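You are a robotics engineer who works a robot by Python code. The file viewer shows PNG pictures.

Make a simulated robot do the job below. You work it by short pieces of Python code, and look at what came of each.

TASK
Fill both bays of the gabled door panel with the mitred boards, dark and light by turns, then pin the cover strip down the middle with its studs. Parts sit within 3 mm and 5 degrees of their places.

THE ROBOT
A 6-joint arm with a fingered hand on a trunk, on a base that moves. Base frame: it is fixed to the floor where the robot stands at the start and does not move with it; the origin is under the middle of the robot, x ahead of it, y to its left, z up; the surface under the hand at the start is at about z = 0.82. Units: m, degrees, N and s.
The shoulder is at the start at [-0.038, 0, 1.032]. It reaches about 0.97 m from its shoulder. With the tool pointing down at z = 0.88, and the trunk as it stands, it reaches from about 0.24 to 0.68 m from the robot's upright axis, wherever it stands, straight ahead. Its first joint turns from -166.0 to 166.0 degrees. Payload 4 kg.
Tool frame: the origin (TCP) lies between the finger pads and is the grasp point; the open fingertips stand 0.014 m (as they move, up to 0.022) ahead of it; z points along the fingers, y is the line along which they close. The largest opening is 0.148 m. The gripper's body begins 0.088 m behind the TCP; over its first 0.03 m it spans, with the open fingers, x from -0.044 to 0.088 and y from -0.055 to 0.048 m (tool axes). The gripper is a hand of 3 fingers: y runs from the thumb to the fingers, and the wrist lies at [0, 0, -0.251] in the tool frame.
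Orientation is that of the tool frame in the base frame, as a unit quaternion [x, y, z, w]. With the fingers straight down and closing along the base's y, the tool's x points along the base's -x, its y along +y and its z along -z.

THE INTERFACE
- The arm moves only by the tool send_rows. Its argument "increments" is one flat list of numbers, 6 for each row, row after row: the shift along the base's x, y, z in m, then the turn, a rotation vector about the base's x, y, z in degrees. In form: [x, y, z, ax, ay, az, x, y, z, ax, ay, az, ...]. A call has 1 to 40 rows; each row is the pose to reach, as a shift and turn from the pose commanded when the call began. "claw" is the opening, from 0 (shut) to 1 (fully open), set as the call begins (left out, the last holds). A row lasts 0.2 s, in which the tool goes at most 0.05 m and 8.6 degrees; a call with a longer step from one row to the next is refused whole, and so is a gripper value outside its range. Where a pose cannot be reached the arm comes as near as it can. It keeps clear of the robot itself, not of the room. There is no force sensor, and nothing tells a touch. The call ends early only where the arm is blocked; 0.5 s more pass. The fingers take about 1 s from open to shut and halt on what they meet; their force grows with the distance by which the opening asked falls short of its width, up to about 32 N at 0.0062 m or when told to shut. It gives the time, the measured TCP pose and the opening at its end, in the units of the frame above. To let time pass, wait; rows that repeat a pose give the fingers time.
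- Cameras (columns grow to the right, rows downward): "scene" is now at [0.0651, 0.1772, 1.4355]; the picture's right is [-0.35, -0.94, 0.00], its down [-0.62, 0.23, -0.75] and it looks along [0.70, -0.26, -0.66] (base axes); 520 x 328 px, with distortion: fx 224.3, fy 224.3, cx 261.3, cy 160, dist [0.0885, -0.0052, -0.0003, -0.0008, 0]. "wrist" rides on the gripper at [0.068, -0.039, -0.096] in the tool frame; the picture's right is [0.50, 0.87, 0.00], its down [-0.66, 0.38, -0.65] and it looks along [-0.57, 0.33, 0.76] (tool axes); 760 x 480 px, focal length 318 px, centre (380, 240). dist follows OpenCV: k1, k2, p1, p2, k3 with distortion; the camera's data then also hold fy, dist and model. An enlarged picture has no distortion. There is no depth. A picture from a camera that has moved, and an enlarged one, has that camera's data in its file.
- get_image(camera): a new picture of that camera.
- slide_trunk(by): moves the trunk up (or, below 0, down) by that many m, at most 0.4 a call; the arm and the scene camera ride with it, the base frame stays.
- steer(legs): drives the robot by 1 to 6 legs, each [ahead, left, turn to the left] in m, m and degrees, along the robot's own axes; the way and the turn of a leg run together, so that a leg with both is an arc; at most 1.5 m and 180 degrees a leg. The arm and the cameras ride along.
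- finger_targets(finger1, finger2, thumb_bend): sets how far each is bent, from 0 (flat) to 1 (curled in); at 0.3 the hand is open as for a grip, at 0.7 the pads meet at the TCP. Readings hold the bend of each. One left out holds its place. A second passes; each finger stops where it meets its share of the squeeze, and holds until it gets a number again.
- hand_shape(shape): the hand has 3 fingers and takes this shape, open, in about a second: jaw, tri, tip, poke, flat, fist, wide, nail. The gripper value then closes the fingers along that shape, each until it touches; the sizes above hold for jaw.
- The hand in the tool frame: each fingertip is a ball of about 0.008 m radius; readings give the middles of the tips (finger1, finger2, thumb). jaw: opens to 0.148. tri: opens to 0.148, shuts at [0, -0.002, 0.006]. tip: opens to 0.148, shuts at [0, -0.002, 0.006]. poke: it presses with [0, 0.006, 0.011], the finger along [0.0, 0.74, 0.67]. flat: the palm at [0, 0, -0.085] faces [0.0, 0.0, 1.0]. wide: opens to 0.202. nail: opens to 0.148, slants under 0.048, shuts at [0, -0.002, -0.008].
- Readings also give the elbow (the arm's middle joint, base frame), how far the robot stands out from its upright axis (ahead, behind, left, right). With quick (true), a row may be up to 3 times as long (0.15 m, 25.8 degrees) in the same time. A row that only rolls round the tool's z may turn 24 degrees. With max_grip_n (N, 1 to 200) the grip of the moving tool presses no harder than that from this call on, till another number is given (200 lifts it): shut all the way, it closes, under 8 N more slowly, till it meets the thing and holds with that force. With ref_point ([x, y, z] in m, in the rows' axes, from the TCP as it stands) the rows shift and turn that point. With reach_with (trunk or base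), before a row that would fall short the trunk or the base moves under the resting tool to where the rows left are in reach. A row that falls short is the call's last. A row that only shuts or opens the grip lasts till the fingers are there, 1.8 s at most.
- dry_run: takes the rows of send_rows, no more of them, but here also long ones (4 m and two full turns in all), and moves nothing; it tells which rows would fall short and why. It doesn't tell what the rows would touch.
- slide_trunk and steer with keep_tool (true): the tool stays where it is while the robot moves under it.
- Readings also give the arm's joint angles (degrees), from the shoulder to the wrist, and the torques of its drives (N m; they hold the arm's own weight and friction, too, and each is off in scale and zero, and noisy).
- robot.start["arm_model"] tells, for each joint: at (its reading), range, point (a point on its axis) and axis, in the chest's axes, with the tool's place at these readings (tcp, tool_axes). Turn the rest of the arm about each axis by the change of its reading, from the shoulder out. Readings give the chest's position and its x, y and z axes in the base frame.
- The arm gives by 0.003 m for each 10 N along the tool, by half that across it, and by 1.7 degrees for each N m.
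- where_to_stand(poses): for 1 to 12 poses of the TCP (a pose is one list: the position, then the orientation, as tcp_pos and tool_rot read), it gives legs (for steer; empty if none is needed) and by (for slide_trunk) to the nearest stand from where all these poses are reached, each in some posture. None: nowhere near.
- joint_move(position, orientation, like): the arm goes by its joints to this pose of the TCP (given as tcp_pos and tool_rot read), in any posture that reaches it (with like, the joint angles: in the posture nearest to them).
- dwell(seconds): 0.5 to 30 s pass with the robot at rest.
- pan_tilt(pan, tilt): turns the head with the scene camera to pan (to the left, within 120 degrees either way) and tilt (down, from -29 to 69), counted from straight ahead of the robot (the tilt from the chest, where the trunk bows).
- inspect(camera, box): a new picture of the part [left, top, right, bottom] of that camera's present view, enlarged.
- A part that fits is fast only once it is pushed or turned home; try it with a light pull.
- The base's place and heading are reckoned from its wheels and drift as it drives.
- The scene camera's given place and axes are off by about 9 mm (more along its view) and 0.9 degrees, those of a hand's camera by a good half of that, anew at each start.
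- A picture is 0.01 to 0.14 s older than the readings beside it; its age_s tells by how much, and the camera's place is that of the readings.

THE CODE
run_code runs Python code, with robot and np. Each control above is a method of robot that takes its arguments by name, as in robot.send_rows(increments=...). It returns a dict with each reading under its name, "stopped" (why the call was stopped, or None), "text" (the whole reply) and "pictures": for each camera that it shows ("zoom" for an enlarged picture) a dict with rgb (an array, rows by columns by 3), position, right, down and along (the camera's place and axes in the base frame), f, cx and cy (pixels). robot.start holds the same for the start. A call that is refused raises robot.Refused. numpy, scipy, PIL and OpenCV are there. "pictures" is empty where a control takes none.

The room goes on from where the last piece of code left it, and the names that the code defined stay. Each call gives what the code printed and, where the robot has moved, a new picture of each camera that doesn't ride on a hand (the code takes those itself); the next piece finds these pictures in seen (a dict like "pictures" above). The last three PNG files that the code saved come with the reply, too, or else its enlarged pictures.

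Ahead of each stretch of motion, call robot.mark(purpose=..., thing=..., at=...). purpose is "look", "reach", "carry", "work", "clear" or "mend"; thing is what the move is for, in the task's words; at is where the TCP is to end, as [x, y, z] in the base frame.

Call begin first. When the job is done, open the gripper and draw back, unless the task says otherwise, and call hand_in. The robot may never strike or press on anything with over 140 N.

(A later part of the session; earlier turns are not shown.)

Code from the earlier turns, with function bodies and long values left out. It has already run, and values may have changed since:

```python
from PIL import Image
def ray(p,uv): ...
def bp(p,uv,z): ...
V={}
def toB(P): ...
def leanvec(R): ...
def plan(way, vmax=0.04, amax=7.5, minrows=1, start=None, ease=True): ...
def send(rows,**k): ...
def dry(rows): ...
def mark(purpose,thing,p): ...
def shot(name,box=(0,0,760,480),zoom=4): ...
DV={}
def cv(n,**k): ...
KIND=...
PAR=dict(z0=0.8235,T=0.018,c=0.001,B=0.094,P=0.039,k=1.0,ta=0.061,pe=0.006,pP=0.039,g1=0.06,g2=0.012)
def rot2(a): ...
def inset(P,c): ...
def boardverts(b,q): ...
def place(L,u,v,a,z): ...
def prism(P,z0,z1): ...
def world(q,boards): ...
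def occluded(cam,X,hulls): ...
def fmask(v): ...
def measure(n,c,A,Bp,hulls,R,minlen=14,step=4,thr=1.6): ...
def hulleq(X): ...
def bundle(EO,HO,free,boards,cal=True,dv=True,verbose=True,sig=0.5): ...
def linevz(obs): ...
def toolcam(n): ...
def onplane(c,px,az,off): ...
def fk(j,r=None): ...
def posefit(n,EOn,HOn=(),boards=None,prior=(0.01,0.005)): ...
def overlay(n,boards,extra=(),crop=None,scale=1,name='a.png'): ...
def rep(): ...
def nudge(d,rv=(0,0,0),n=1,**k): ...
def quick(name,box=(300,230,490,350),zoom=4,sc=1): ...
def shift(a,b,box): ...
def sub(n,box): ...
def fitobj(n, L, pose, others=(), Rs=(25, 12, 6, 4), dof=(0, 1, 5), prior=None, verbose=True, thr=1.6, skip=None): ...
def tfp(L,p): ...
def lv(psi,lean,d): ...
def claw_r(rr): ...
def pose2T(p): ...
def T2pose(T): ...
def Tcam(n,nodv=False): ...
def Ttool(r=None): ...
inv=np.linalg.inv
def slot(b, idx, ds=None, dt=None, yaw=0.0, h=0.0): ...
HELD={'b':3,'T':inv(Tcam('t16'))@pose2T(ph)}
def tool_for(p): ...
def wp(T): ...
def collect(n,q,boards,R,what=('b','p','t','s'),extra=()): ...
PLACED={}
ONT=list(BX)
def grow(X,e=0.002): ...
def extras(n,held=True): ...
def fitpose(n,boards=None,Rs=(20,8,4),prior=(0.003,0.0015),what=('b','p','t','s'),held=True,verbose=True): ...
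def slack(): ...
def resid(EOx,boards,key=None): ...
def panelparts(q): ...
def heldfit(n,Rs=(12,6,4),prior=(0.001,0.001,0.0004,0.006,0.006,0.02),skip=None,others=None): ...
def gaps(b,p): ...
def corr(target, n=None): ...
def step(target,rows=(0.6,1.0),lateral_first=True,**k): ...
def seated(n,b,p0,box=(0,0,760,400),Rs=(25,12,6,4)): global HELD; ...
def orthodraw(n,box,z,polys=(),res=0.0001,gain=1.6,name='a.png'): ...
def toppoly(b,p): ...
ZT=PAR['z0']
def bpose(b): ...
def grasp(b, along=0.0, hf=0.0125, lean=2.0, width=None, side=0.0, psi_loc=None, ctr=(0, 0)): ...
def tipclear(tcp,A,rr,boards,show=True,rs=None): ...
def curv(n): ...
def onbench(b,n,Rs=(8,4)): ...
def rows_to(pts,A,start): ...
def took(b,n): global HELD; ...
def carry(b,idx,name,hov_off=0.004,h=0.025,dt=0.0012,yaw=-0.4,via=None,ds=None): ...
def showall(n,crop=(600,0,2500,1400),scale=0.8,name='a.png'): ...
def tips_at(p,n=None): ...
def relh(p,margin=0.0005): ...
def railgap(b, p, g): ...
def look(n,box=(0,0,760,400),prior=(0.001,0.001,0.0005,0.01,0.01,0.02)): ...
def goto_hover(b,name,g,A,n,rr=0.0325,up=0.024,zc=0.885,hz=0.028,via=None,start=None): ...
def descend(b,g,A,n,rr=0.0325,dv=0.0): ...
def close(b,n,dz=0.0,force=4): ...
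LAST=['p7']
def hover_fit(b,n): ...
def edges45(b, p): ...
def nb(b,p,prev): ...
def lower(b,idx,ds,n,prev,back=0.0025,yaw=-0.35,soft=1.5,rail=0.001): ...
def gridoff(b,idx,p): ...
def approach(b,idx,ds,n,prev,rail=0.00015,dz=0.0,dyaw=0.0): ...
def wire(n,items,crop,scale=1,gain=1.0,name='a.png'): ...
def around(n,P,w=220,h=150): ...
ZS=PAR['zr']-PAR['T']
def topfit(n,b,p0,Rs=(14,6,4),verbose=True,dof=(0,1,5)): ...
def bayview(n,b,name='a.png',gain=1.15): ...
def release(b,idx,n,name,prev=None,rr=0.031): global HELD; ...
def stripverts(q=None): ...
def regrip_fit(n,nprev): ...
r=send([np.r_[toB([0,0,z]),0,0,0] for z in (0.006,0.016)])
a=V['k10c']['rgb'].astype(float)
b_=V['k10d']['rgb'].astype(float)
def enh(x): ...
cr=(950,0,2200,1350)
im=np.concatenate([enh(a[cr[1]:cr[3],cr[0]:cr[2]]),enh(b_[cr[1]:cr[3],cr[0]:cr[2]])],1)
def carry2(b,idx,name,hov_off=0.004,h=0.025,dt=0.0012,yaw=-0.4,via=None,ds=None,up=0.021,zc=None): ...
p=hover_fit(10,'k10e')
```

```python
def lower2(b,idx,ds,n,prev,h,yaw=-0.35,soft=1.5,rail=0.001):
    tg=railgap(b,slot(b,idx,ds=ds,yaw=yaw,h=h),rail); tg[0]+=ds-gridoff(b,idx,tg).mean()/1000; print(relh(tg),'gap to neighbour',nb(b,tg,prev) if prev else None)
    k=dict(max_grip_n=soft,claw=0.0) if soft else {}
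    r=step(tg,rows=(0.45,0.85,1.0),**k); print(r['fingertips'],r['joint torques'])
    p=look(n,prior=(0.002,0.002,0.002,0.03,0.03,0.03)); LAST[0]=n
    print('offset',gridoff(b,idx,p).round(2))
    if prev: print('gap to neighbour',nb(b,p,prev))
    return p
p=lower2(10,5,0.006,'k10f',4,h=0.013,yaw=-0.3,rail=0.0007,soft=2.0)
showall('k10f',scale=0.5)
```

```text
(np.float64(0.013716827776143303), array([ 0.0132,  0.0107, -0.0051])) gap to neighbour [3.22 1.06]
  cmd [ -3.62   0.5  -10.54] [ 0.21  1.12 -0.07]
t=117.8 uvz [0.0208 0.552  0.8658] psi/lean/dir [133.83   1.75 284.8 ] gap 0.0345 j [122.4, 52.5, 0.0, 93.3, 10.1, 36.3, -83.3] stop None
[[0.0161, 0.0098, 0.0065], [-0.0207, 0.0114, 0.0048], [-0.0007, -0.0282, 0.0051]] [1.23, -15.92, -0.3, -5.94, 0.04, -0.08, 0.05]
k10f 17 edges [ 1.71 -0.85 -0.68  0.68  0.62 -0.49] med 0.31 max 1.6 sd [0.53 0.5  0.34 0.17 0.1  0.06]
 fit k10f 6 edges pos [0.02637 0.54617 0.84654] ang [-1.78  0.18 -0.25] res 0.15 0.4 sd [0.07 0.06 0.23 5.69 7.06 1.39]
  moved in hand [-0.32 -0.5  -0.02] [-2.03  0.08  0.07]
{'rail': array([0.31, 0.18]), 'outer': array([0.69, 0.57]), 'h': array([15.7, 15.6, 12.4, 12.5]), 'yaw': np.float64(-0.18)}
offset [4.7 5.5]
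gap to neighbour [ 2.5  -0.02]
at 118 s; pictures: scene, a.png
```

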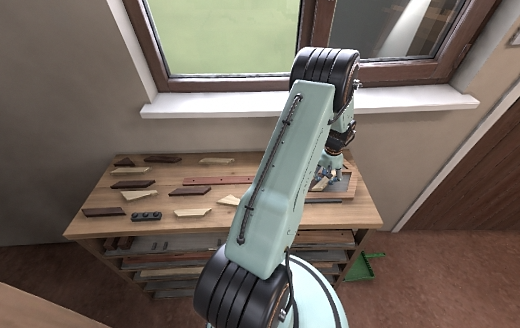

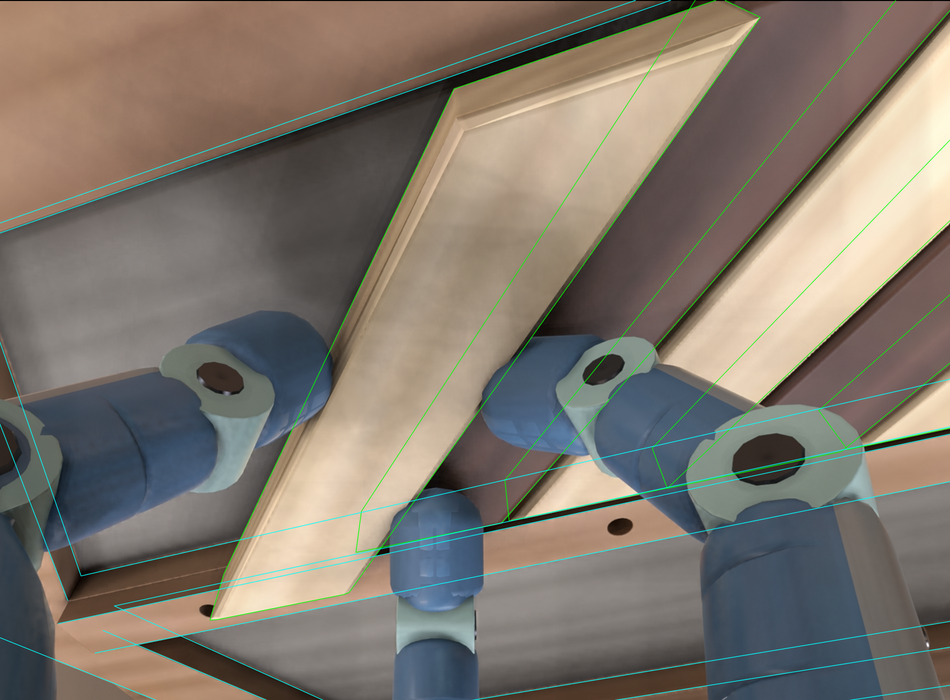

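```python
tg=HELD['p'].copy(); tg[3]=np.radians(-1.0); tg[2]+=0.0002; tg[0]-=0.002
r=step(tg,rows=(1.0,)); print(r['fingertips'],r['joint torques'])
p=look('k10g',prior=(0.002,0.002,0.002,0.03,0.03,0.03)); LAST[0]='k10g'; print(gridoff(10,5,p),nb(10,p,4))
showall('k10g',scale=0.7)
```

```text
cmd [-2.   -0.26  0.28] [ 0.78 -0.   -0.  ]
t=118.3 uvz [0.0184 0.5526 0.8654] psi/lean/dir [133.83   2.3  279.2 ] gap 0.0345 j [122.3, 52.1, 0.0, 94.2, 10.7, 35.3, -83.8] stop None
[[0.016, 0.0092, 0.0046], [-0.0207, 0.0114, 0.0048], [-0.0007, -0.0282, 0.0051]] [1.63, -15.7, -0.22, -5.82, 0.09, -0.07, -0.03]
k10g 17 edges [-0.04 -1.66 -1.8   0.91 -0.04  0.43] med 0.31 max 1.5 sd [0.53 0.52 0.35 0.18 0.11 0.06]
 fit k10g 6 edges pos [0.0243  0.54535 0.8462 ] ang [-1.64  0.82  0.13] res 0.11 0.4 sd [0.07 0.06 0.23 5.43 7.09 1.34]
  moved in hand [-0.12 -0.14 -0.18] [-0.36  0.7   0.4 ]
{'rail': array([0.69, 0.82]), 'outer': array([-0.57, -0.44]), 'h': array([16.1, 15.5, 11.4, 12. ]), 'yaw': np.float64(0.2)}
[4.22253462 3.73801546] [ 2.02 -1.78]
at 118 s; pictures: scene, a.png
```

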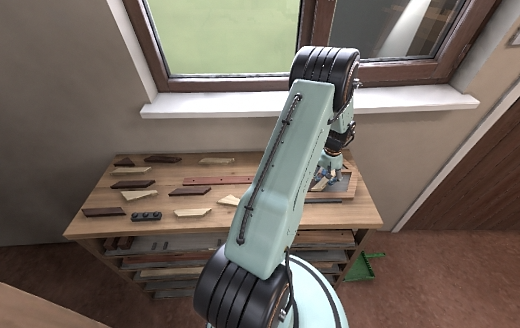

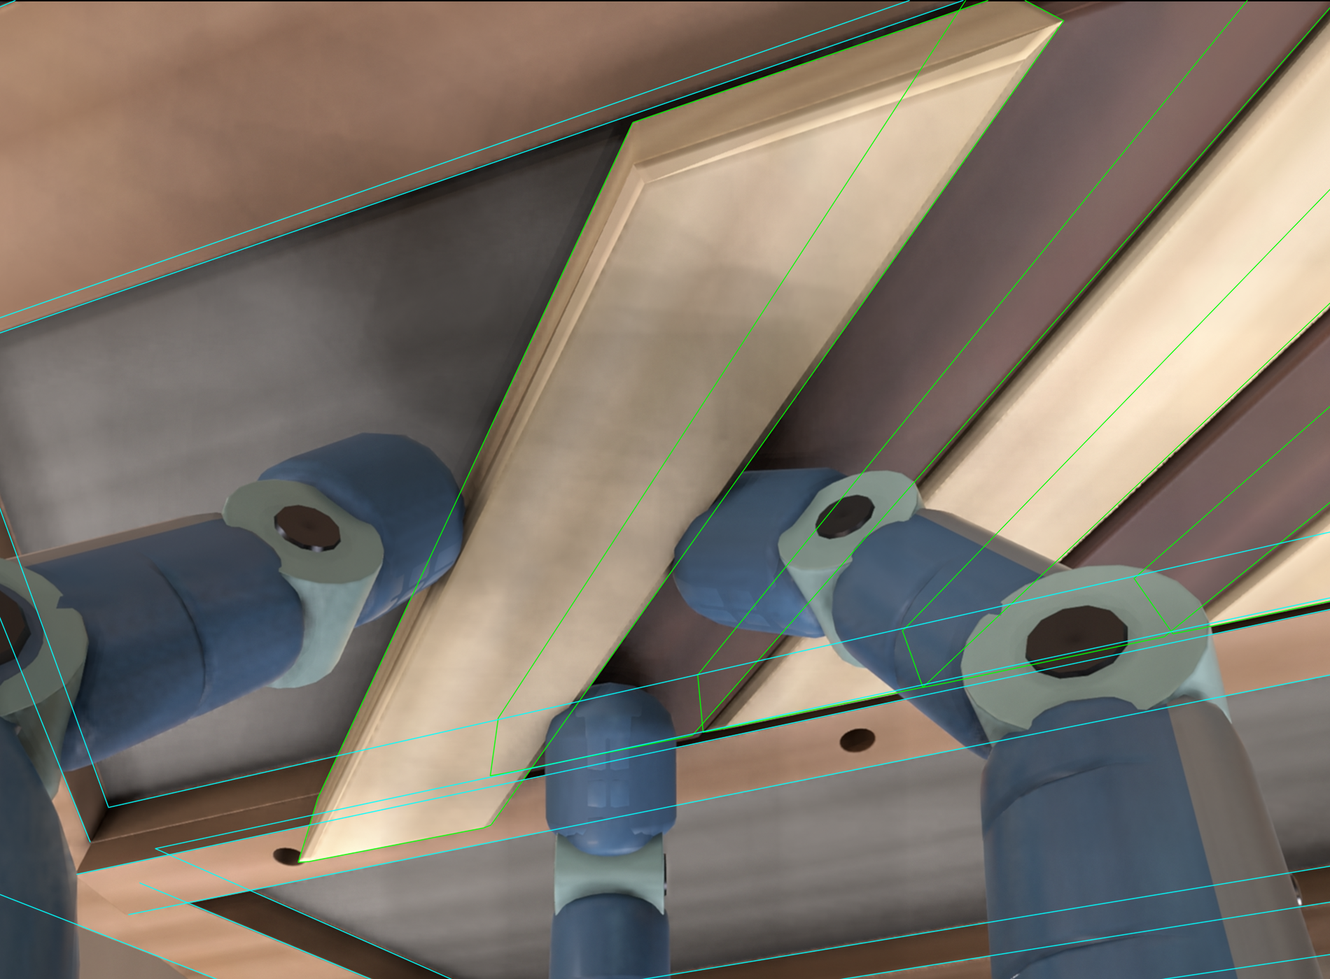

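```python
polys=[(toppoly(k,q),(0,255,0)) for k,q in PLACED.items()]
orthodraw('k10g',(-0.14,0.06,0.49,0.61),PAR['zr'],polys,res=0.00014,gain=1.15,name='a.png')
print(tips_at(HELD['p']).round(4), PAR['zr']+0.008)
```

```text
[[-4.000e-04  5.468e-01  8.607e-01]
 [ 2.460e-02  5.739e-01  8.613e-01]
 [ 3.760e-02  5.315e-01  8.594e-01]] 0.8580240852510737
at 118 s; pictures: a.png
```

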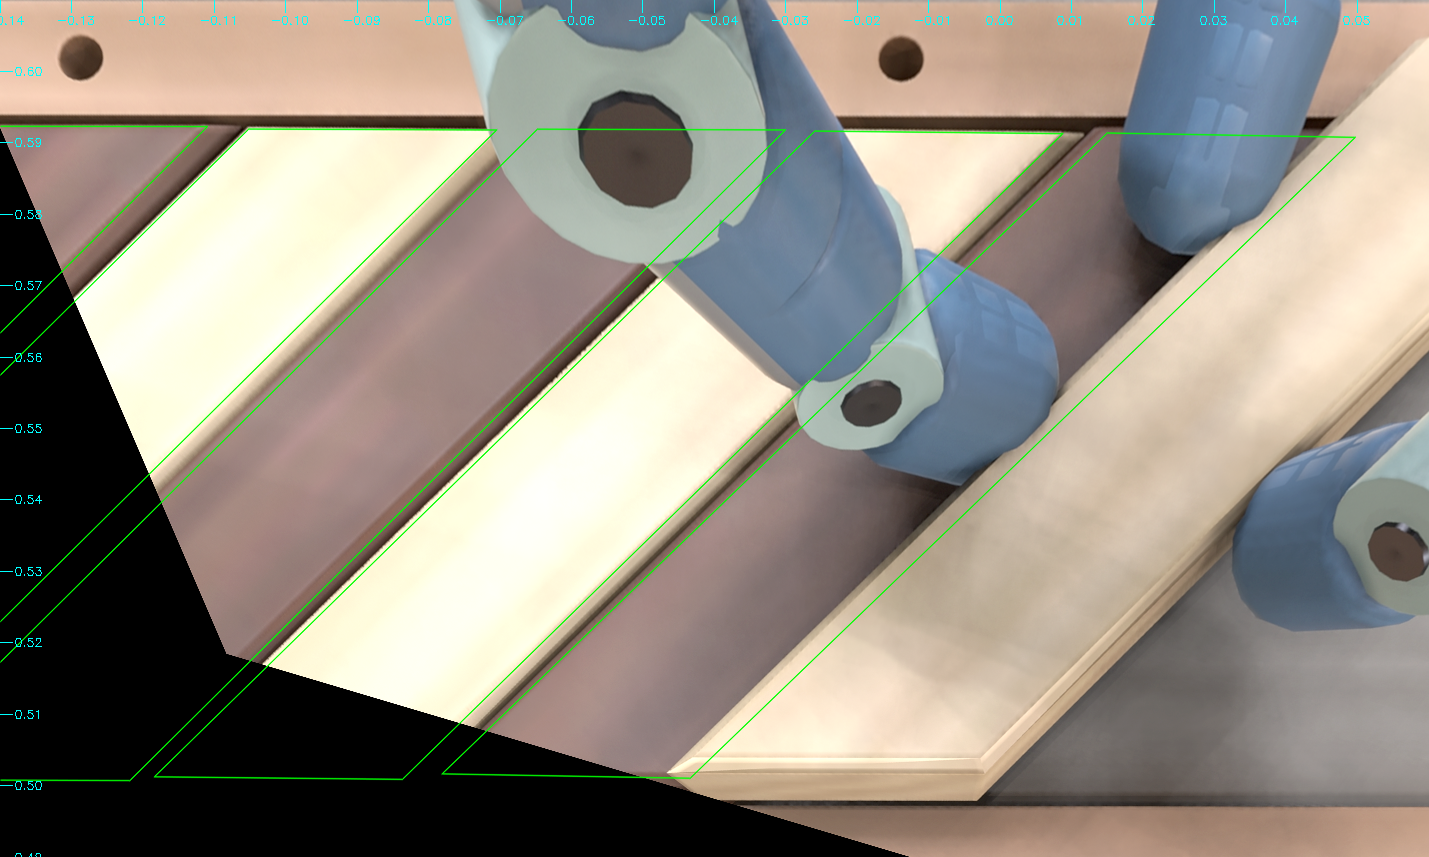

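```python
def setoff(b,idx,o):
    # set a placed board from its offsets (mm) at the outer wall and at the rail
    yaw=-(o[1]-o[0])/3.55; p=slot(b,idx,ds=0.0,yaw=yaw); p[2]=ZS; gp=gaps(b,p); p[1]+=KIND[b][1]*(gp['rail'].min()-gp['outer'].min())/2000
    p[0]+=(np.mean(o)-gridoff(b,idx,p).mean())/1000; PLACED[b]=p; print(b,gridoff(b,idx,p).round(2),gaps(b,p)['yaw'])
setoff(4,4,(1.4,3.1)); setoff(8,2,(0.7,1.6)); setoff(14,3,(0.9,2.3))
p=approach(10,5,0.0036,'k10h',4,rail=0.0001,dyaw=-0.75)
showall('k10h',scale=0.5)
```

```text
4 [1.37 3.13] -0.48
8 [0.65 1.65] -0.25
14 [0.86 2.34] -0.39
  cmd [ 1.04  1.18 -0.  ] [-0.01 -0.02 -0.75]
t=118.9 uvz [0.019  0.5537 0.8644] psi/lean/dir [133.02   2.19 279.1 ] gap 0.0345 j [122.3, 52.3, 0.0, 93.9, 10.7, 35.5, -82.9] stop None
[1.12, -15.28, -0.36, -6.83, 0.06, -0.19, -0.03]
k10h 17 edges [-0.87 -0.18 -0.01 -0.3   0.36 -1.23] med 0.27 max 1.6 sd [0.53 0.52 0.34 0.18 0.1  0.06]
 fit k10h 5 edges pos [0.02429 0.54626 0.84617] ang [-2.06  0.86 -0.52] res 0.11 0.3 sd [0.1  0.07 0.25 6.73 8.05 1.35]
  moved in hand [-0.13 -0.34 -0.01] [-0.46  0.01  0.15]
{'rail': array([0.55, 0.24]), 'outer': array([1.1 , 0.79]), 'h': array([16.4, 15.8, 11. , 11.6]), 'yaw': np.float64(-0.44)}
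offset [2.   3.69] nominal 3.09
gap to neighbour [0.3  0.23]
at 119 s; pictures: scene, a.png
```

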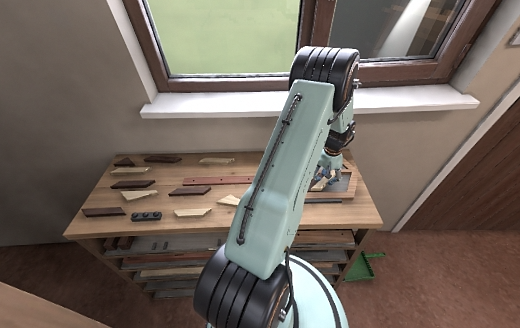

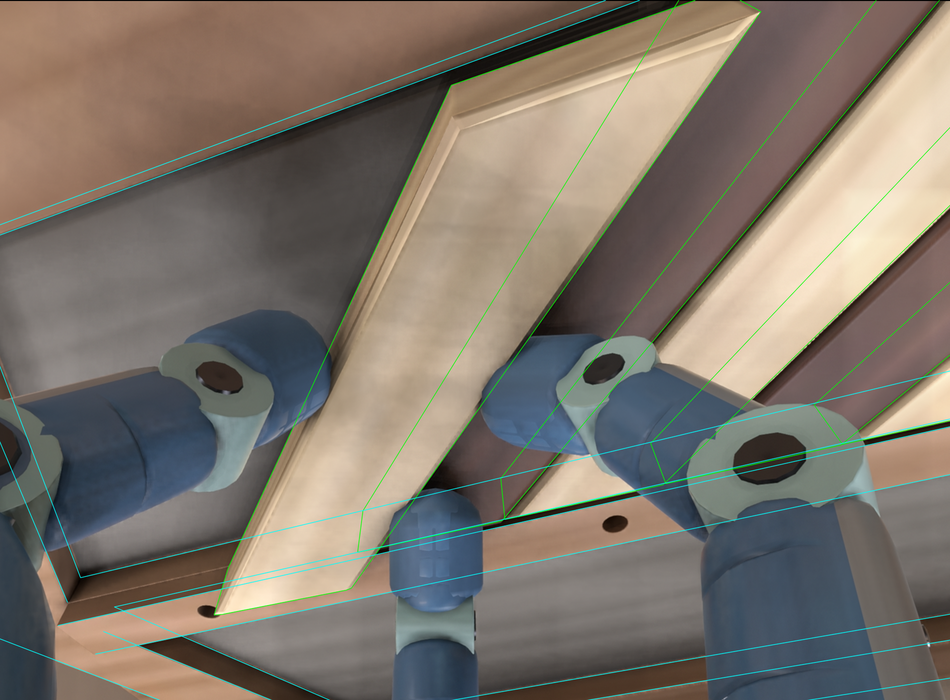

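```python
release(10,5,'k10i','light mitred board',4)
showall('k10i',scale=0.6,name='b.png')
```

```text
t=120.0 uvz [0.0191 0.554  0.8645] psi/lean/dir [133.02   2.19 279.1 ] gap 0.0475 j [122.3, 52.3, 0.0, 93.9, 10.7, 35.5, -82.9] stop None
k10i 17 edges [-0.81 -1.01  0.91 -0.16  0.49 -1.21] med 0.31 max 1.5 sd [0.54 0.54 0.35 0.18 0.1  0.06]
too few edges
at 120 s; pictures: scene, a.png, b.png
```

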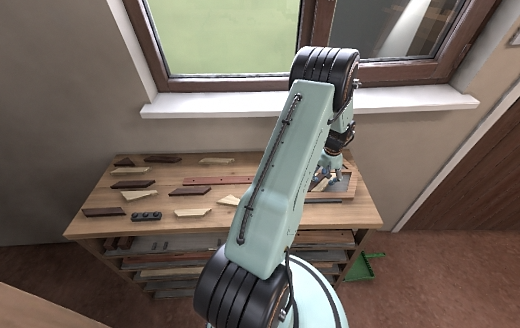

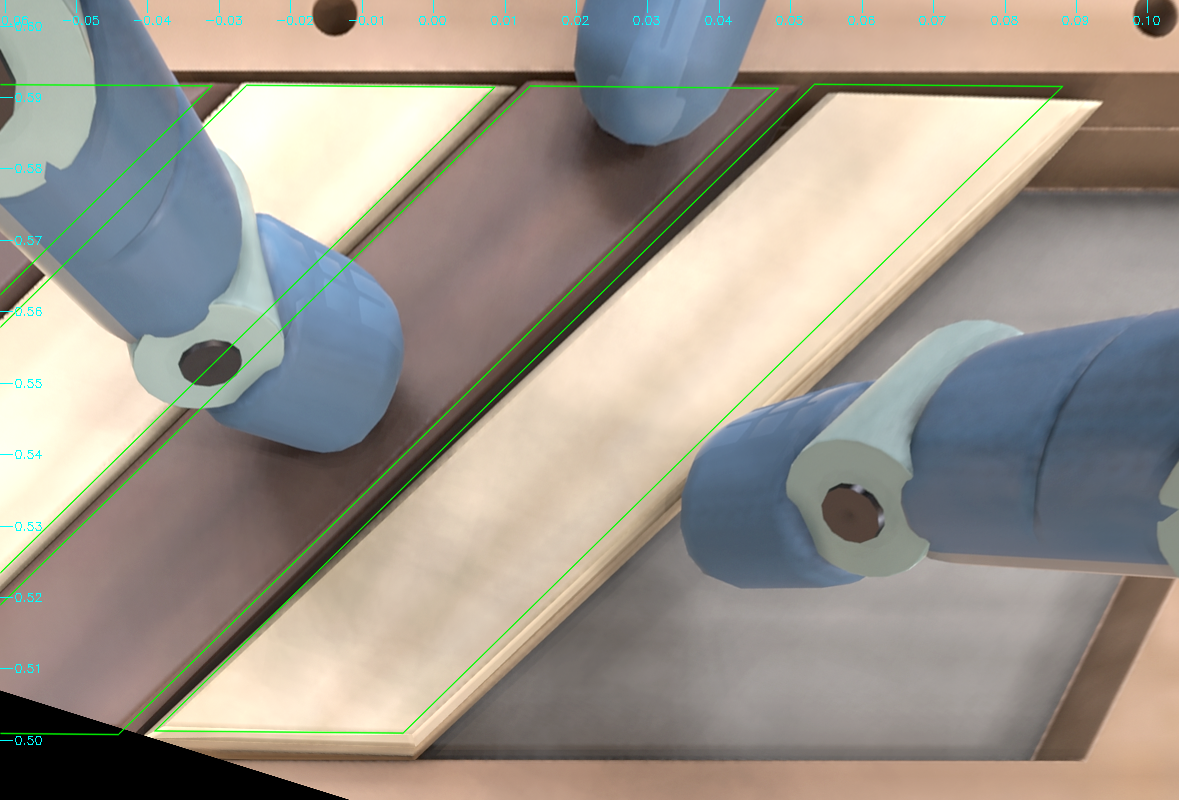

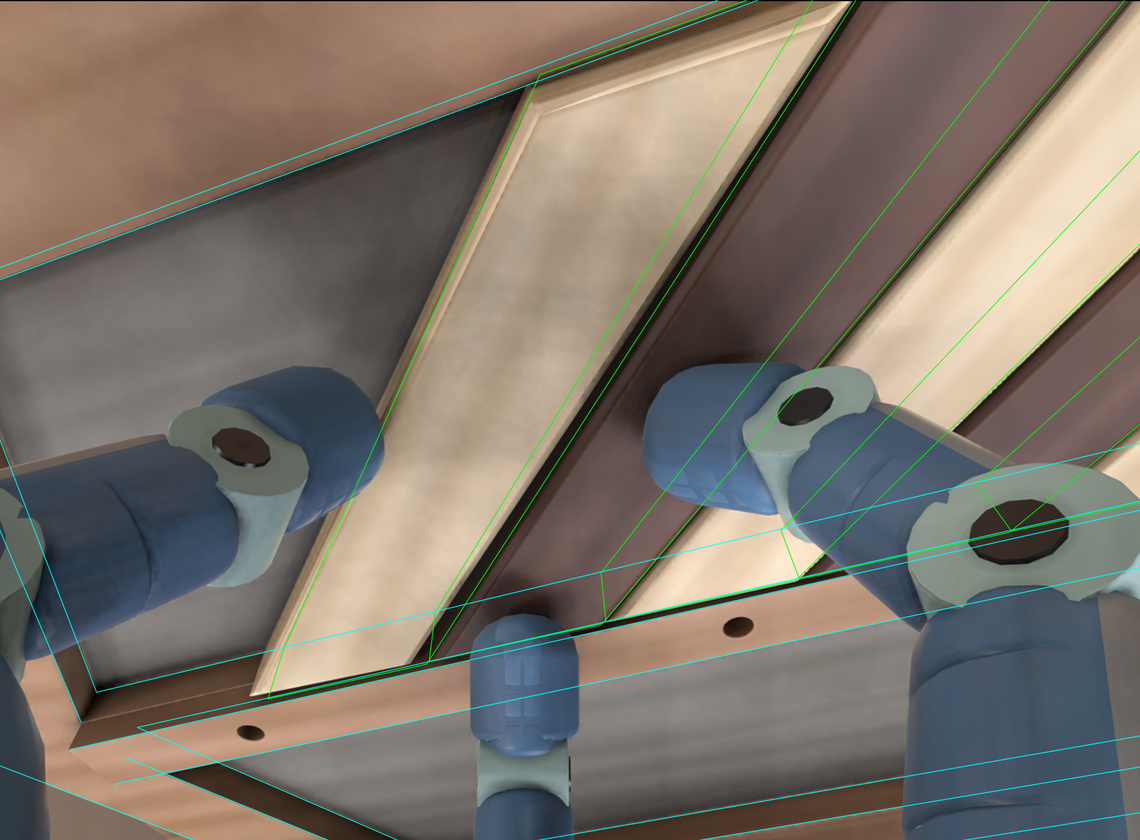

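```python
setoff(10,5,(2.8,7.6))
p=topfit('k10i',10,PLACED[10]); 
if p is not None: PLACED[10]=p; print(gridoff(10,5,p),gaps(10,p))
g,A,rr=grasp(7,hf=0.0123,lean=1.0); print(g,A,rr); tipclear(g,A,0.0315,ONT)
print(PAR['u7'],PAR['v7'])
bayview('k10i',10)
```

```text
10 [2.81 7.57] -1.35
 fit k10i 2 edges pos [0.02705 0.54599 0.83348] ang [ 0.    0.   -1.79] res 0.43 0.7 sd [0.14 0.1  1.13]
[2.42616032 8.43568912] {'rail': array([2.28, 1.11]), 'outer': array([2.28, 1.11]), 'h': array([1., 1., 1., 1.]), 'yaw': np.float64(-1.71)}
[-0.80844896  0.45524583  0.84114163] [ 9.01729492e+01  3.01852793e-03 -9.99995444e-01] 0.026699100655033458
[('f1', np.float64(11.8), [(7, np.float64(0.7)), (12, np.float64(71.9))]), ('f2', np.float64(11.8), [(7, np.float64(0.8)), (12, np.float64(33.2))]), ('th', np.float64(11.0), [(7, np.float64(3.0)), (12, np.float64(85.8))])]
-0.8084289400655076 0.4486150442088614
at 120 s; pictures: a.png
```

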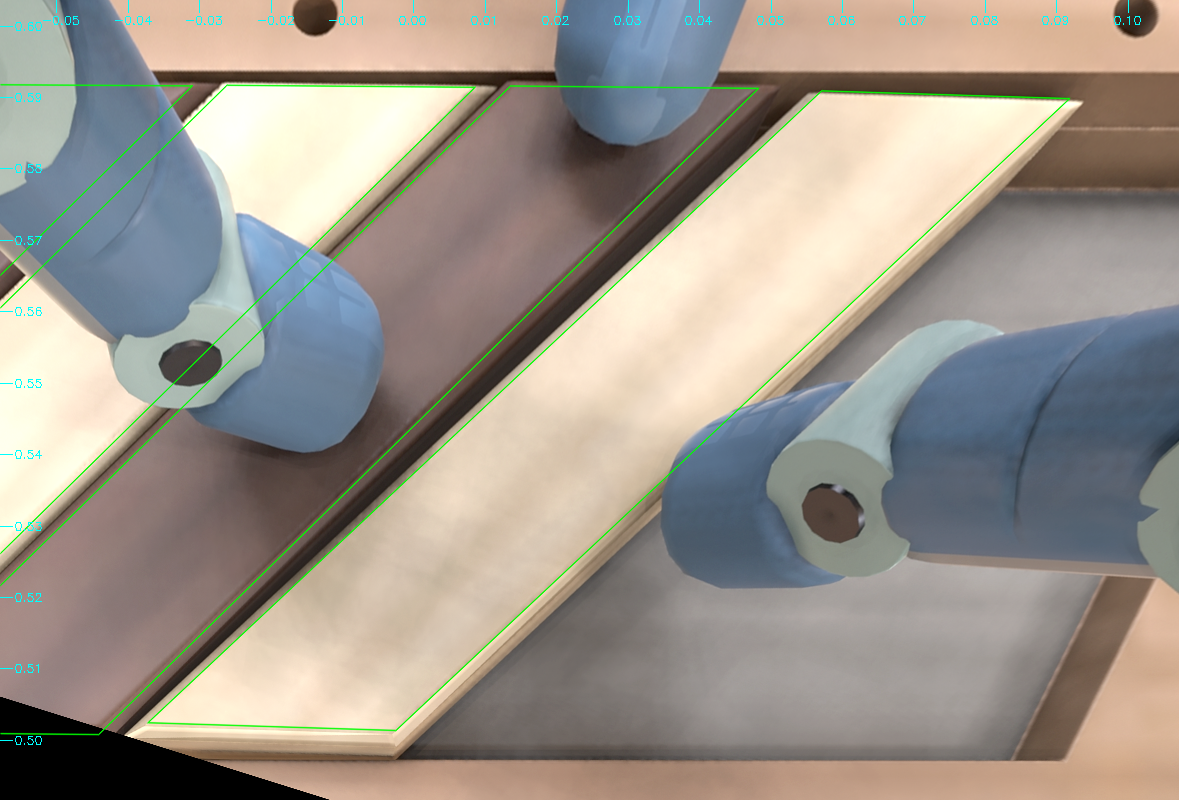

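```python
goto_hover(7,'dark mitred board',g,A,'k7a',rr=0.0315,zc=0.905)
g,A,rr=grasp(7,hf=0.0123,lean=1.0); tipclear(g,A,0.0315,ONT)
showall('k7a',crop=(0,0,3040,1600),scale=0.55)
```

```text
24 rows: every row is in reach
t=125.3 uvz [-0.8082  0.4545  0.8699] psi/lean/dir [ 90.36   0.98 272.31] gap 0.0479 j [35.6, 59.2, 0.0, 61.1, 3.0, 54.7, 53.6] stop None
k7a 30 edges [-0.77 -2.08 -0.8  -1.06 -0.5  -0.97] med 0.31 max 2.4 sd [0.86 0.48 0.41 0.12 0.2  0.1 ]
 fit k7a 6 edges pos [-0.8084   0.4486   0.82358] ang [  0.     0.   -44.78] res 0.24 0.6 sd [0.08 0.05 0.86]
board moved [ 0. -0.] 0.04
[('f1', np.float64(11.8), [(7, np.float64(0.7)), (12, np.float64(71.9))]), ('f2', np.float64(11.8), [(7, np.float64(0.8)), (12, np.float64(33.2))]), ('th', np.float64(11.0), [(7, np.float64(3.0)), (12, np.float64(85.8))])]
at 125 s; pictures: scene, a.png
```

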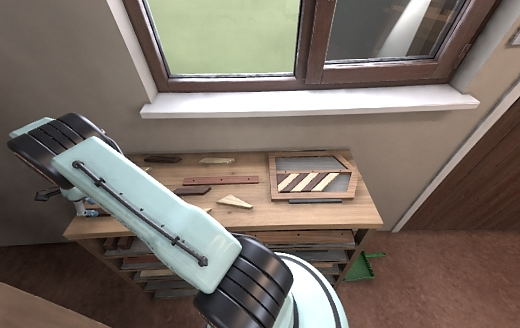

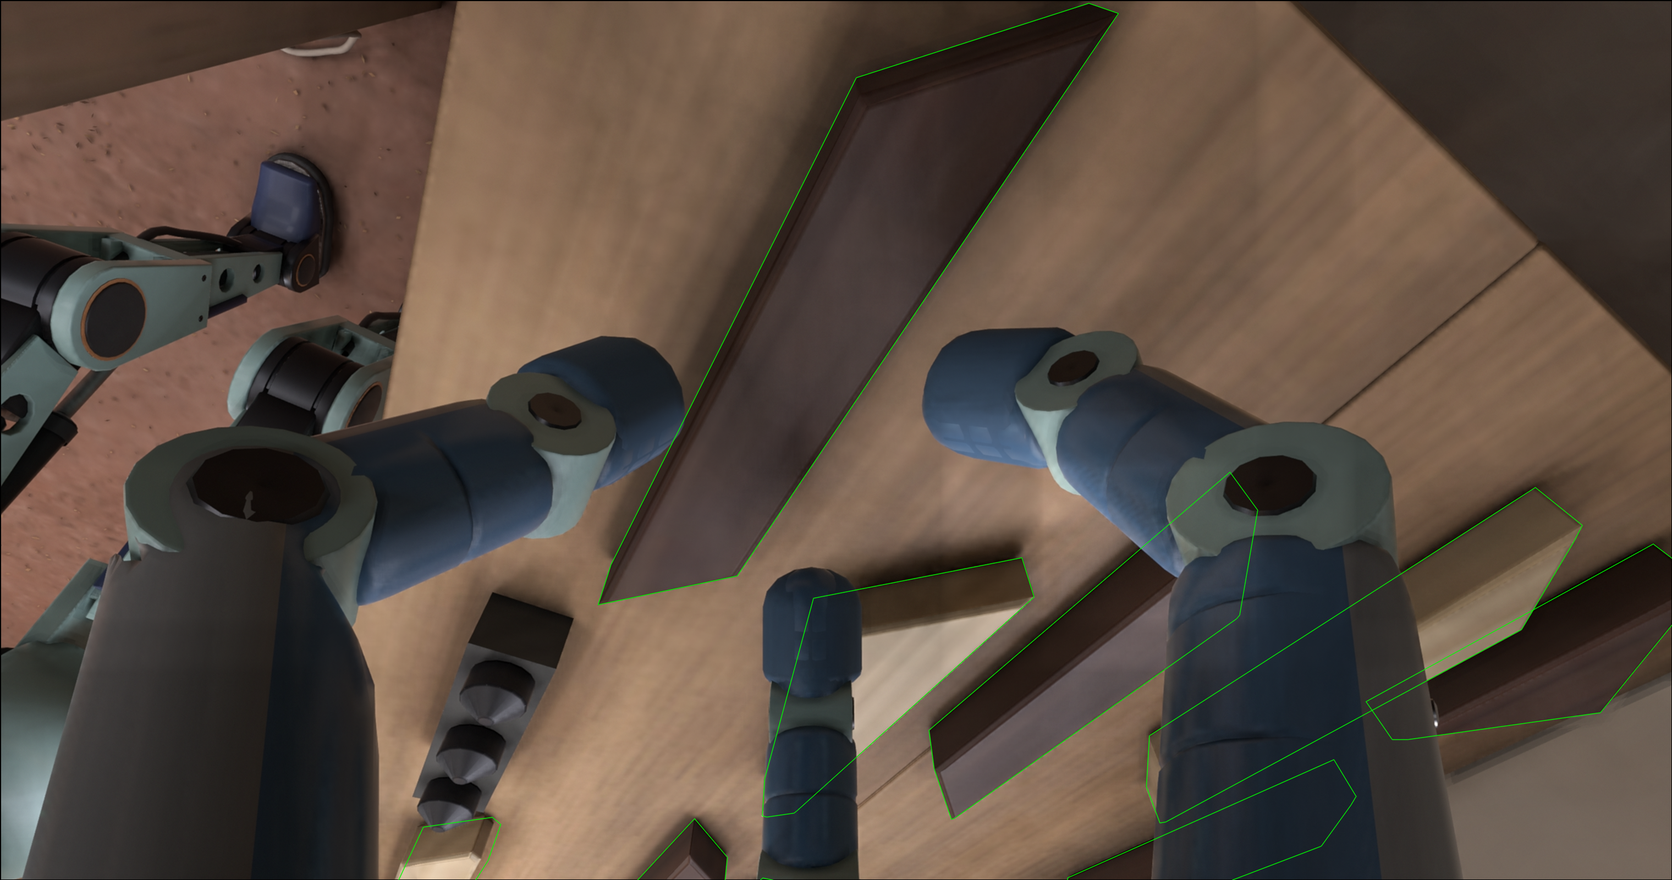

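```python
err=descend(7,g,A,'k7b',dv=0.0008,rr=0.0315)
c=V['k7b']['rgb']; Image.fromarray(np.clip((c[1000:1600,600:1250]/255.)**0.6*300,0,255).astype(np.uint8)).resize((1300,1200),Image.BICUBIC).save('a.png')
```

```text
[('f1', np.float64(11.9), [(7, np.float64(1.5)), (12, np.float64(71.4))]), ('f2', np.float64(11.9), [(7, np.float64(1.6)), (12, np.float64(32.6))]), ('th', np.float64(11.0), [(7, np.float64(2.2)), (12, np.float64(85.2))])]
t=126.4 uvz [-0.8077  0.4582  0.8402] psi/lean/dir [ 89.88   1.54 278.09] gap 0.0479 j [35.5, 62.2, 0.0, 60.2, 2.6, 52.2, 54.4] stop None
[1.16, -18.22, -0.24, -7.14, 0.04, -0.13, -0.01]
k7b 25 edges [ 0.61  0.69 -0.66 -0.09 -1.11  0.01] med 0.29 max 2.1 sd [0.9  0.48 0.36 0.09 0.16 0.07]
err [-0.5  0.3 -1. ] [-0.26  0.12 -0.4 ]
[('f1', np.float64(11.0), [(7, np.float64(2.0)), (12, np.float64(71.4))]), ('f2', np.float64(10.9), [(7, np.float64(1.8)), (12, np.float64(32.8))]), ('th', np.float64(9.8), [(7, np.float64(1.8)), (12, np.float64(85.5))])]
at 126 s; pictures: scene, a.png
```

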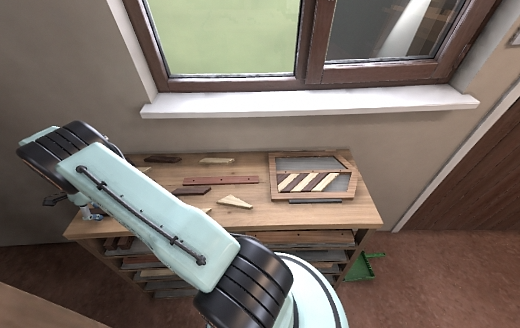

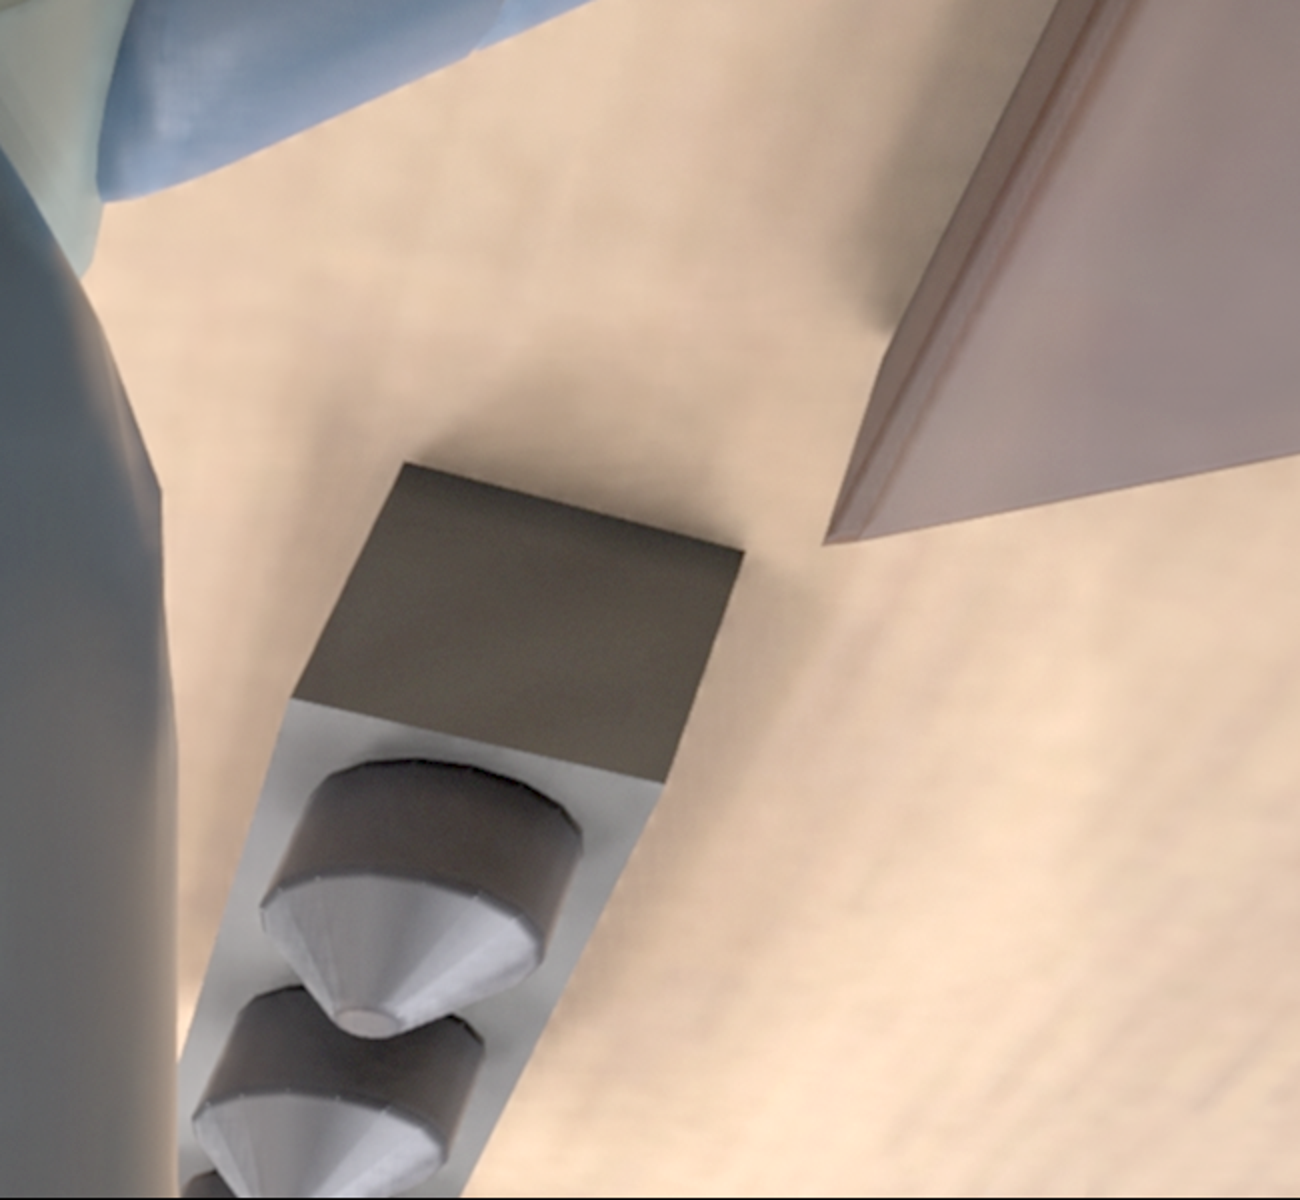

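```python
d0=DV['k7b'].copy(); shot('k7b'); DV['k7b']=d0
def pix(x,y): return (600+x/2-0.25,1000+y/2-0.25)
c=cv('k7b')
b0=bp(c,pix(405,462),ZT); b1=bp(c,pix(745,551),ZT); print(b0,b1)
def height_at(c,px,uv):
    o=c['position']; d=ray(c,px); t=np.dot(np.array(uv)-o[:2],d[:2])/np.dot(d[:2],d[:2]); return o+t*d
print(height_at(c,pix(291,698),b0[:2]),height_at(c,pix(665,784),b1[:2]))
im=V['k7b']['rgb']; Image.fromarray(np.clip((im[1200:1800,560:1060]/255.)**0.6*300,0,255).astype(np.uint8)).resize((1000,1200),Image.BICUBIC).save('a.png')
im=V['k7a']['rgb']; Image.fromarray(np.clip((im[1000:1600,660:1160]/255.)**0.6*300,0,255).astype(np.uint8)).resize((1000,1200),Image.BICUBIC).save('b.png')
```

```text
[-0.70069712  0.40901445  0.82357545] [-0.70078356  0.43244436  0.82357545]
[-0.70069855  0.40899451  0.84214991] [-0.7007883   0.43252076  0.84218789]
at 126 s; pictures: a.png, b.png
```

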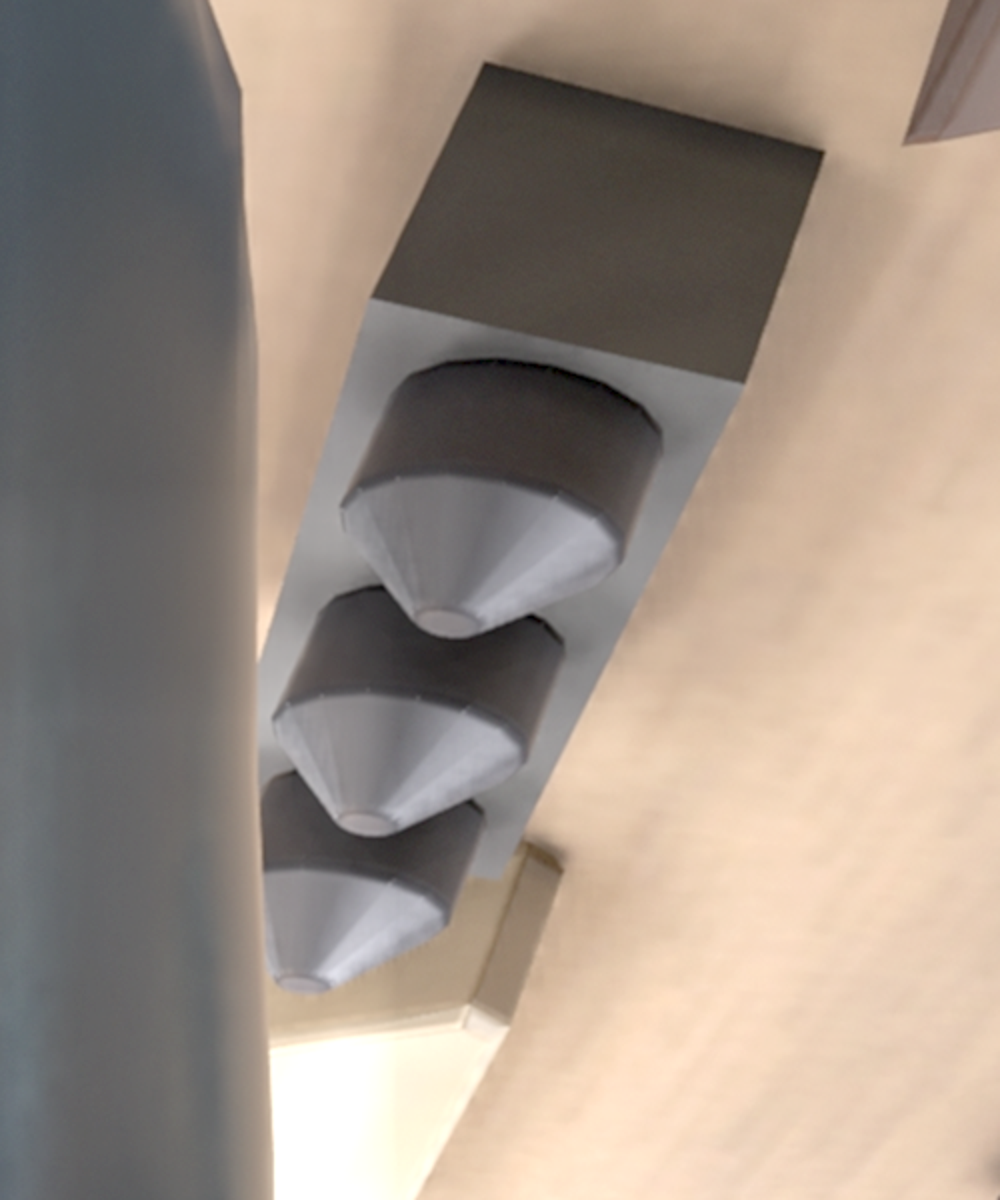

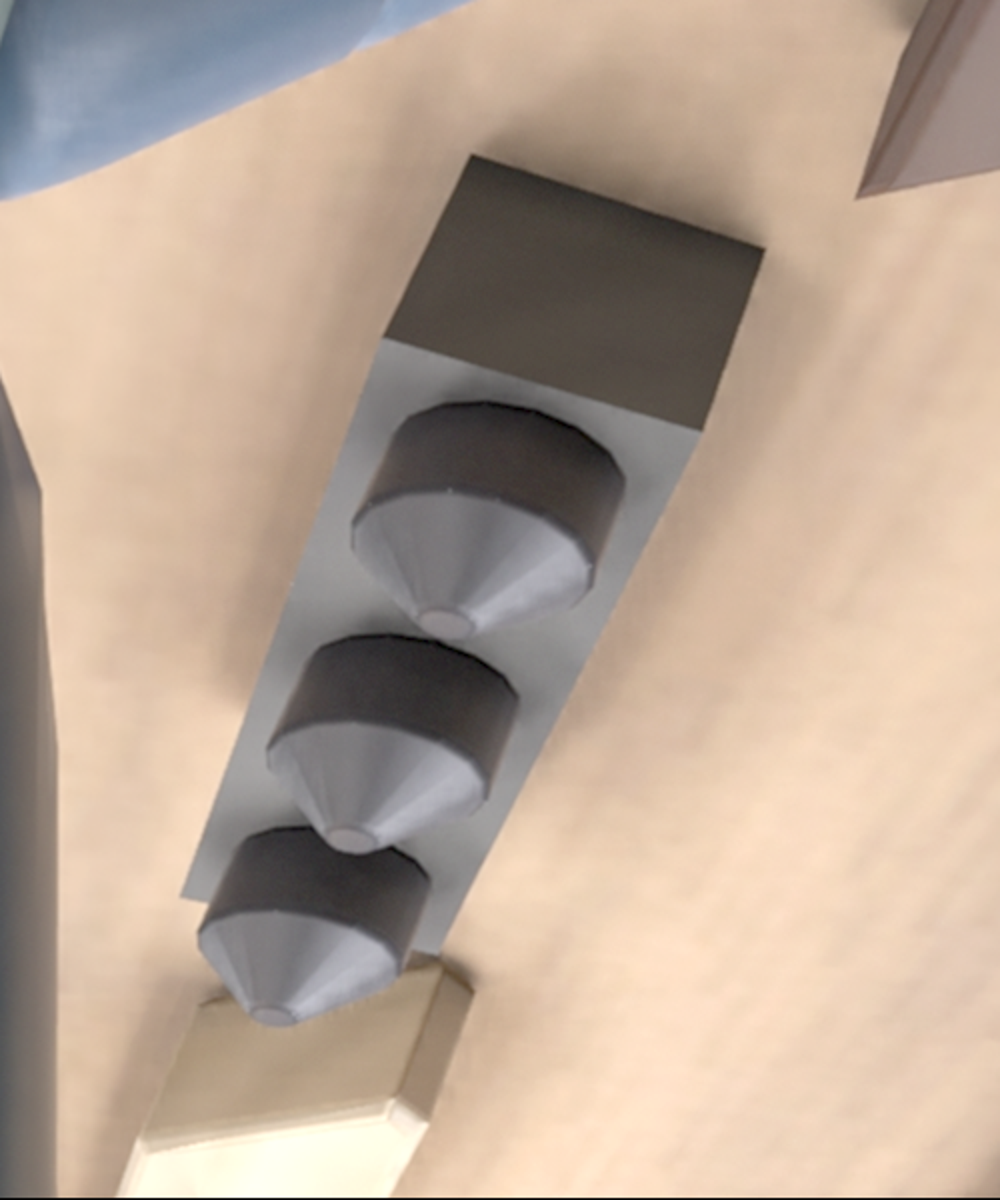

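```python
def tri2(obs):
    M=np.zeros((3,3)); y=np.zeros(3)
    for c,px in obs:
        d=ray(c,px); d=d/np.linalg.norm(d); Pm=np.eye(3)-np.outer(d,d); M+=Pm; y+=Pm@c['position']
    return np.linalg.solve(M,y)
pb=lambda x,y:(560+x/2-0.25,1200+y/2-0.25); pa_=lambda x,y:(660+x/2-0.25,1000+y/2-0.25)
cb=cv('k7b'); ca=cv('k7a')
for q1,q2 in [((449,622),(446,624)),((366,823),(351,840)),((303,984),(273,1016)),((372,297),(383,337)),((745,384),(702,432)),((499,878),(440,955)),((485,62),(472,154))]:
    print(tri2([(cb,pb(*q1)),(ca,pa_(*q2))]).round(4))
zb=0.8422
print(bp(ca,pa_(180,897),zb),bp(ca,pa_(440,955),zb),bp(cb,pb(499,878),zb))
```

```text
[-0.6857  0.4208  0.8547]
[-0.6493  0.4206  0.8546]
[-0.6133  0.4206  0.8545]
[-0.6978  0.4088  0.8406]
[-0.6981  0.4327  0.8408]
[-0.5997  0.4328  0.8399]
[-0.6981  0.4088  0.8219]
[-0.60504538  0.40878853  0.8422    ] [-0.60479987  0.43271638  0.8422    ] [-0.60648148  0.43245503  0.8422    ]
at 126 s; pictures: none, as the robot has not moved
```

```python
STUD0=[np.array([-0.6888,0.4207]),np.array([-0.6528,0.4207]),np.array([-0.6168,0.4207])]
def close2(b,n,nprev,dz=0.0,force=4):
    global HELD
    r=send([np.r_[toB([0,0,dz]),0,0,0]]*2,claw=0.0,max_grip_n=force); print(r['fingertips'],r['joint torques'])
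    r=send([[0]*6],claw=0.0); print(r['fingertips'],r['joint torques'])
    ONT.remove(b); HELD={'b':b,'T':None}; shot(n,box=(0,0,760,400)); LAST[0]=n
    return regrip_fit(n,nprev)
p=close2(7,'k7c','k7b',dz=0.0)
showall('k7c',scale=0.5)
```

```text
t=127.7 uvz [-0.8074  0.4582  0.8401] psi/lean/dir [ 89.78   1.39 275.91] gap 0.0377 j [35.5, 62.2, 0.0, 60.3, 2.6, 52.2, 54.3] stop None
[[0.0194, 0.0119, 0.005], [-0.0197, 0.0141, 0.0055], [-0.0002, -0.0272, 0.006]] [0.96, -18.37, -0.23, -7.74, 0.01, -0.04, 0.0]
t=128.1 uvz [-0.8075  0.4583  0.8402] psi/lean/dir [ 89.88   1.49 274.14] gap 0.0377 j [35.5, 62.2, 0.0, 60.3, 2.6, 52.2, 54.3] stop None
[[0.0194, 0.0119, 0.005], [-0.0197, 0.0141, 0.0055], [-0.0002, -0.0272, 0.006]] [0.94, -18.43, -0.26, -7.52, 0.03, -0.07, -0.01]
k7c 19 edges [ 0.76 -1.18 -1.04 -0.08 -1.16 -0.74] med 0.54 max 1.8 sd [0.96 0.79 0.53 0.18 0.21 0.1 ]
 fit k7c 6 edges pos [-0.80813  0.44958  0.82447] ang [  0.94  -0.11 -45.42] res 0.16 0.4 sd [0.06 0.07 0.2  7.44 3.37 1.33]
tips above bottom [np.float64(0.0114), np.float64(0.0109), np.float64(0.0095)] piece in tool [-0.001  -0.0066  0.016 ]
at 128 s; pictures: scene, a.png
```

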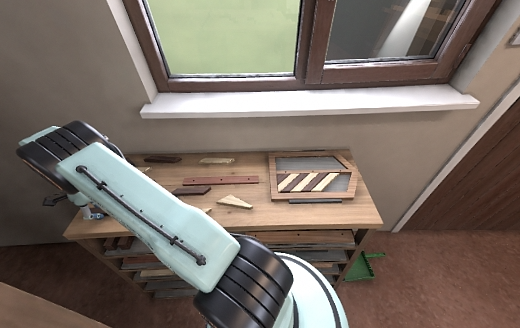

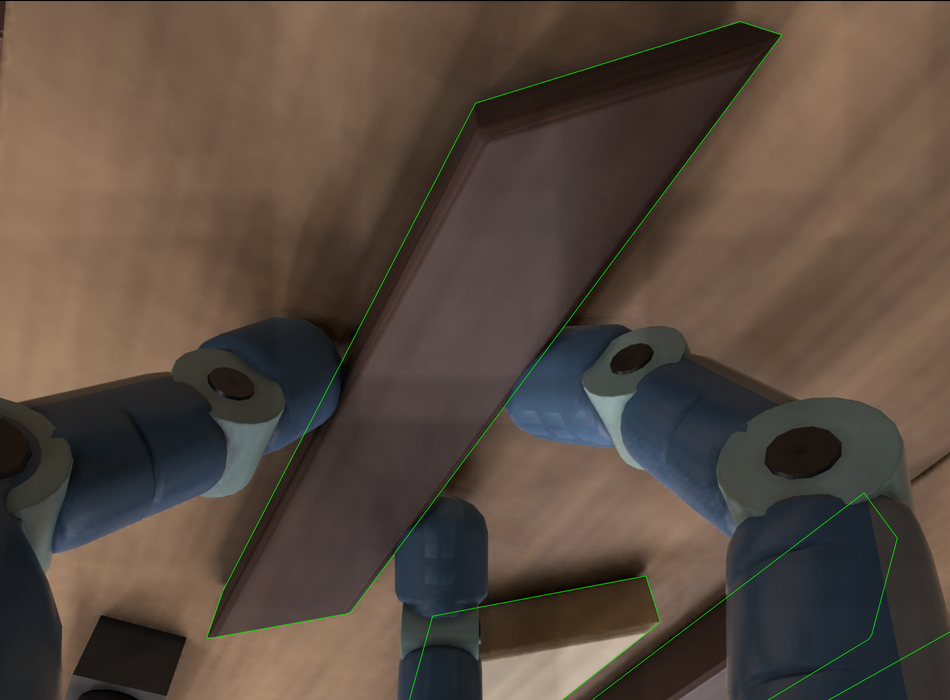

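```python
carry2(7,6,'dark mitred board',ds=0.0035,hov_off=0.0085,yaw=-0.5,up=0.024,zc=0.892)
p=hover_fit(7,'k7d')
print([round(t[2]-p[2],4) for t in tips_at(p)],gridoff(7,6,p),nb(7,p,10))
showall('k7d',scale=0.7)
```

```text
28 rows: every row is in reach
t=134.2 uvz [0.067  0.5507 0.8699] psi/lean/dir [135.05   0.49 319.1 ] gap 0.038 j [126.1, 55.5, 0.0, 85.8, 7.3, 42.1, -85.4] stop None
[[0.0198, 0.0117, 0.0051], [-0.0214, 0.012, 0.0042], [-0.0002, -0.0272, 0.006]] [1.22, -16.33, -0.26, -6.77, -0.06, 0.04, 0.01]
k7d 14 edges [ 0.99 -1.16  0.44 -0.77  0.7   0.07] med 0.42 max 1.8 sd [0.73 0.86 0.49 0.19 0.15 0.12]
 fit k7d 6 edges pos [0.07266 0.54683 0.85534] ang [ 0.71  0.85 -0.3 ] res 0.1 0.2 sd [0.08 0.05 0.22 5.14 6.83 1.36]
  moved in hand [ 0.26 -0.1   0.01] [0.63 0.94 0.06]
{'rail': array([-0.39, -0.54]), 'outer': array([1.44, 1.29]), 'h': array([23.3, 22.7, 22.5, 23.1]), 'yaw': np.float64(-0.23)}
[np.float64(0.011), np.float64(0.0118), np.float64(0.0098)] [11.23934692 12.14783478] [7.59 2.49]
at 134 s; pictures: scene, a.png
```

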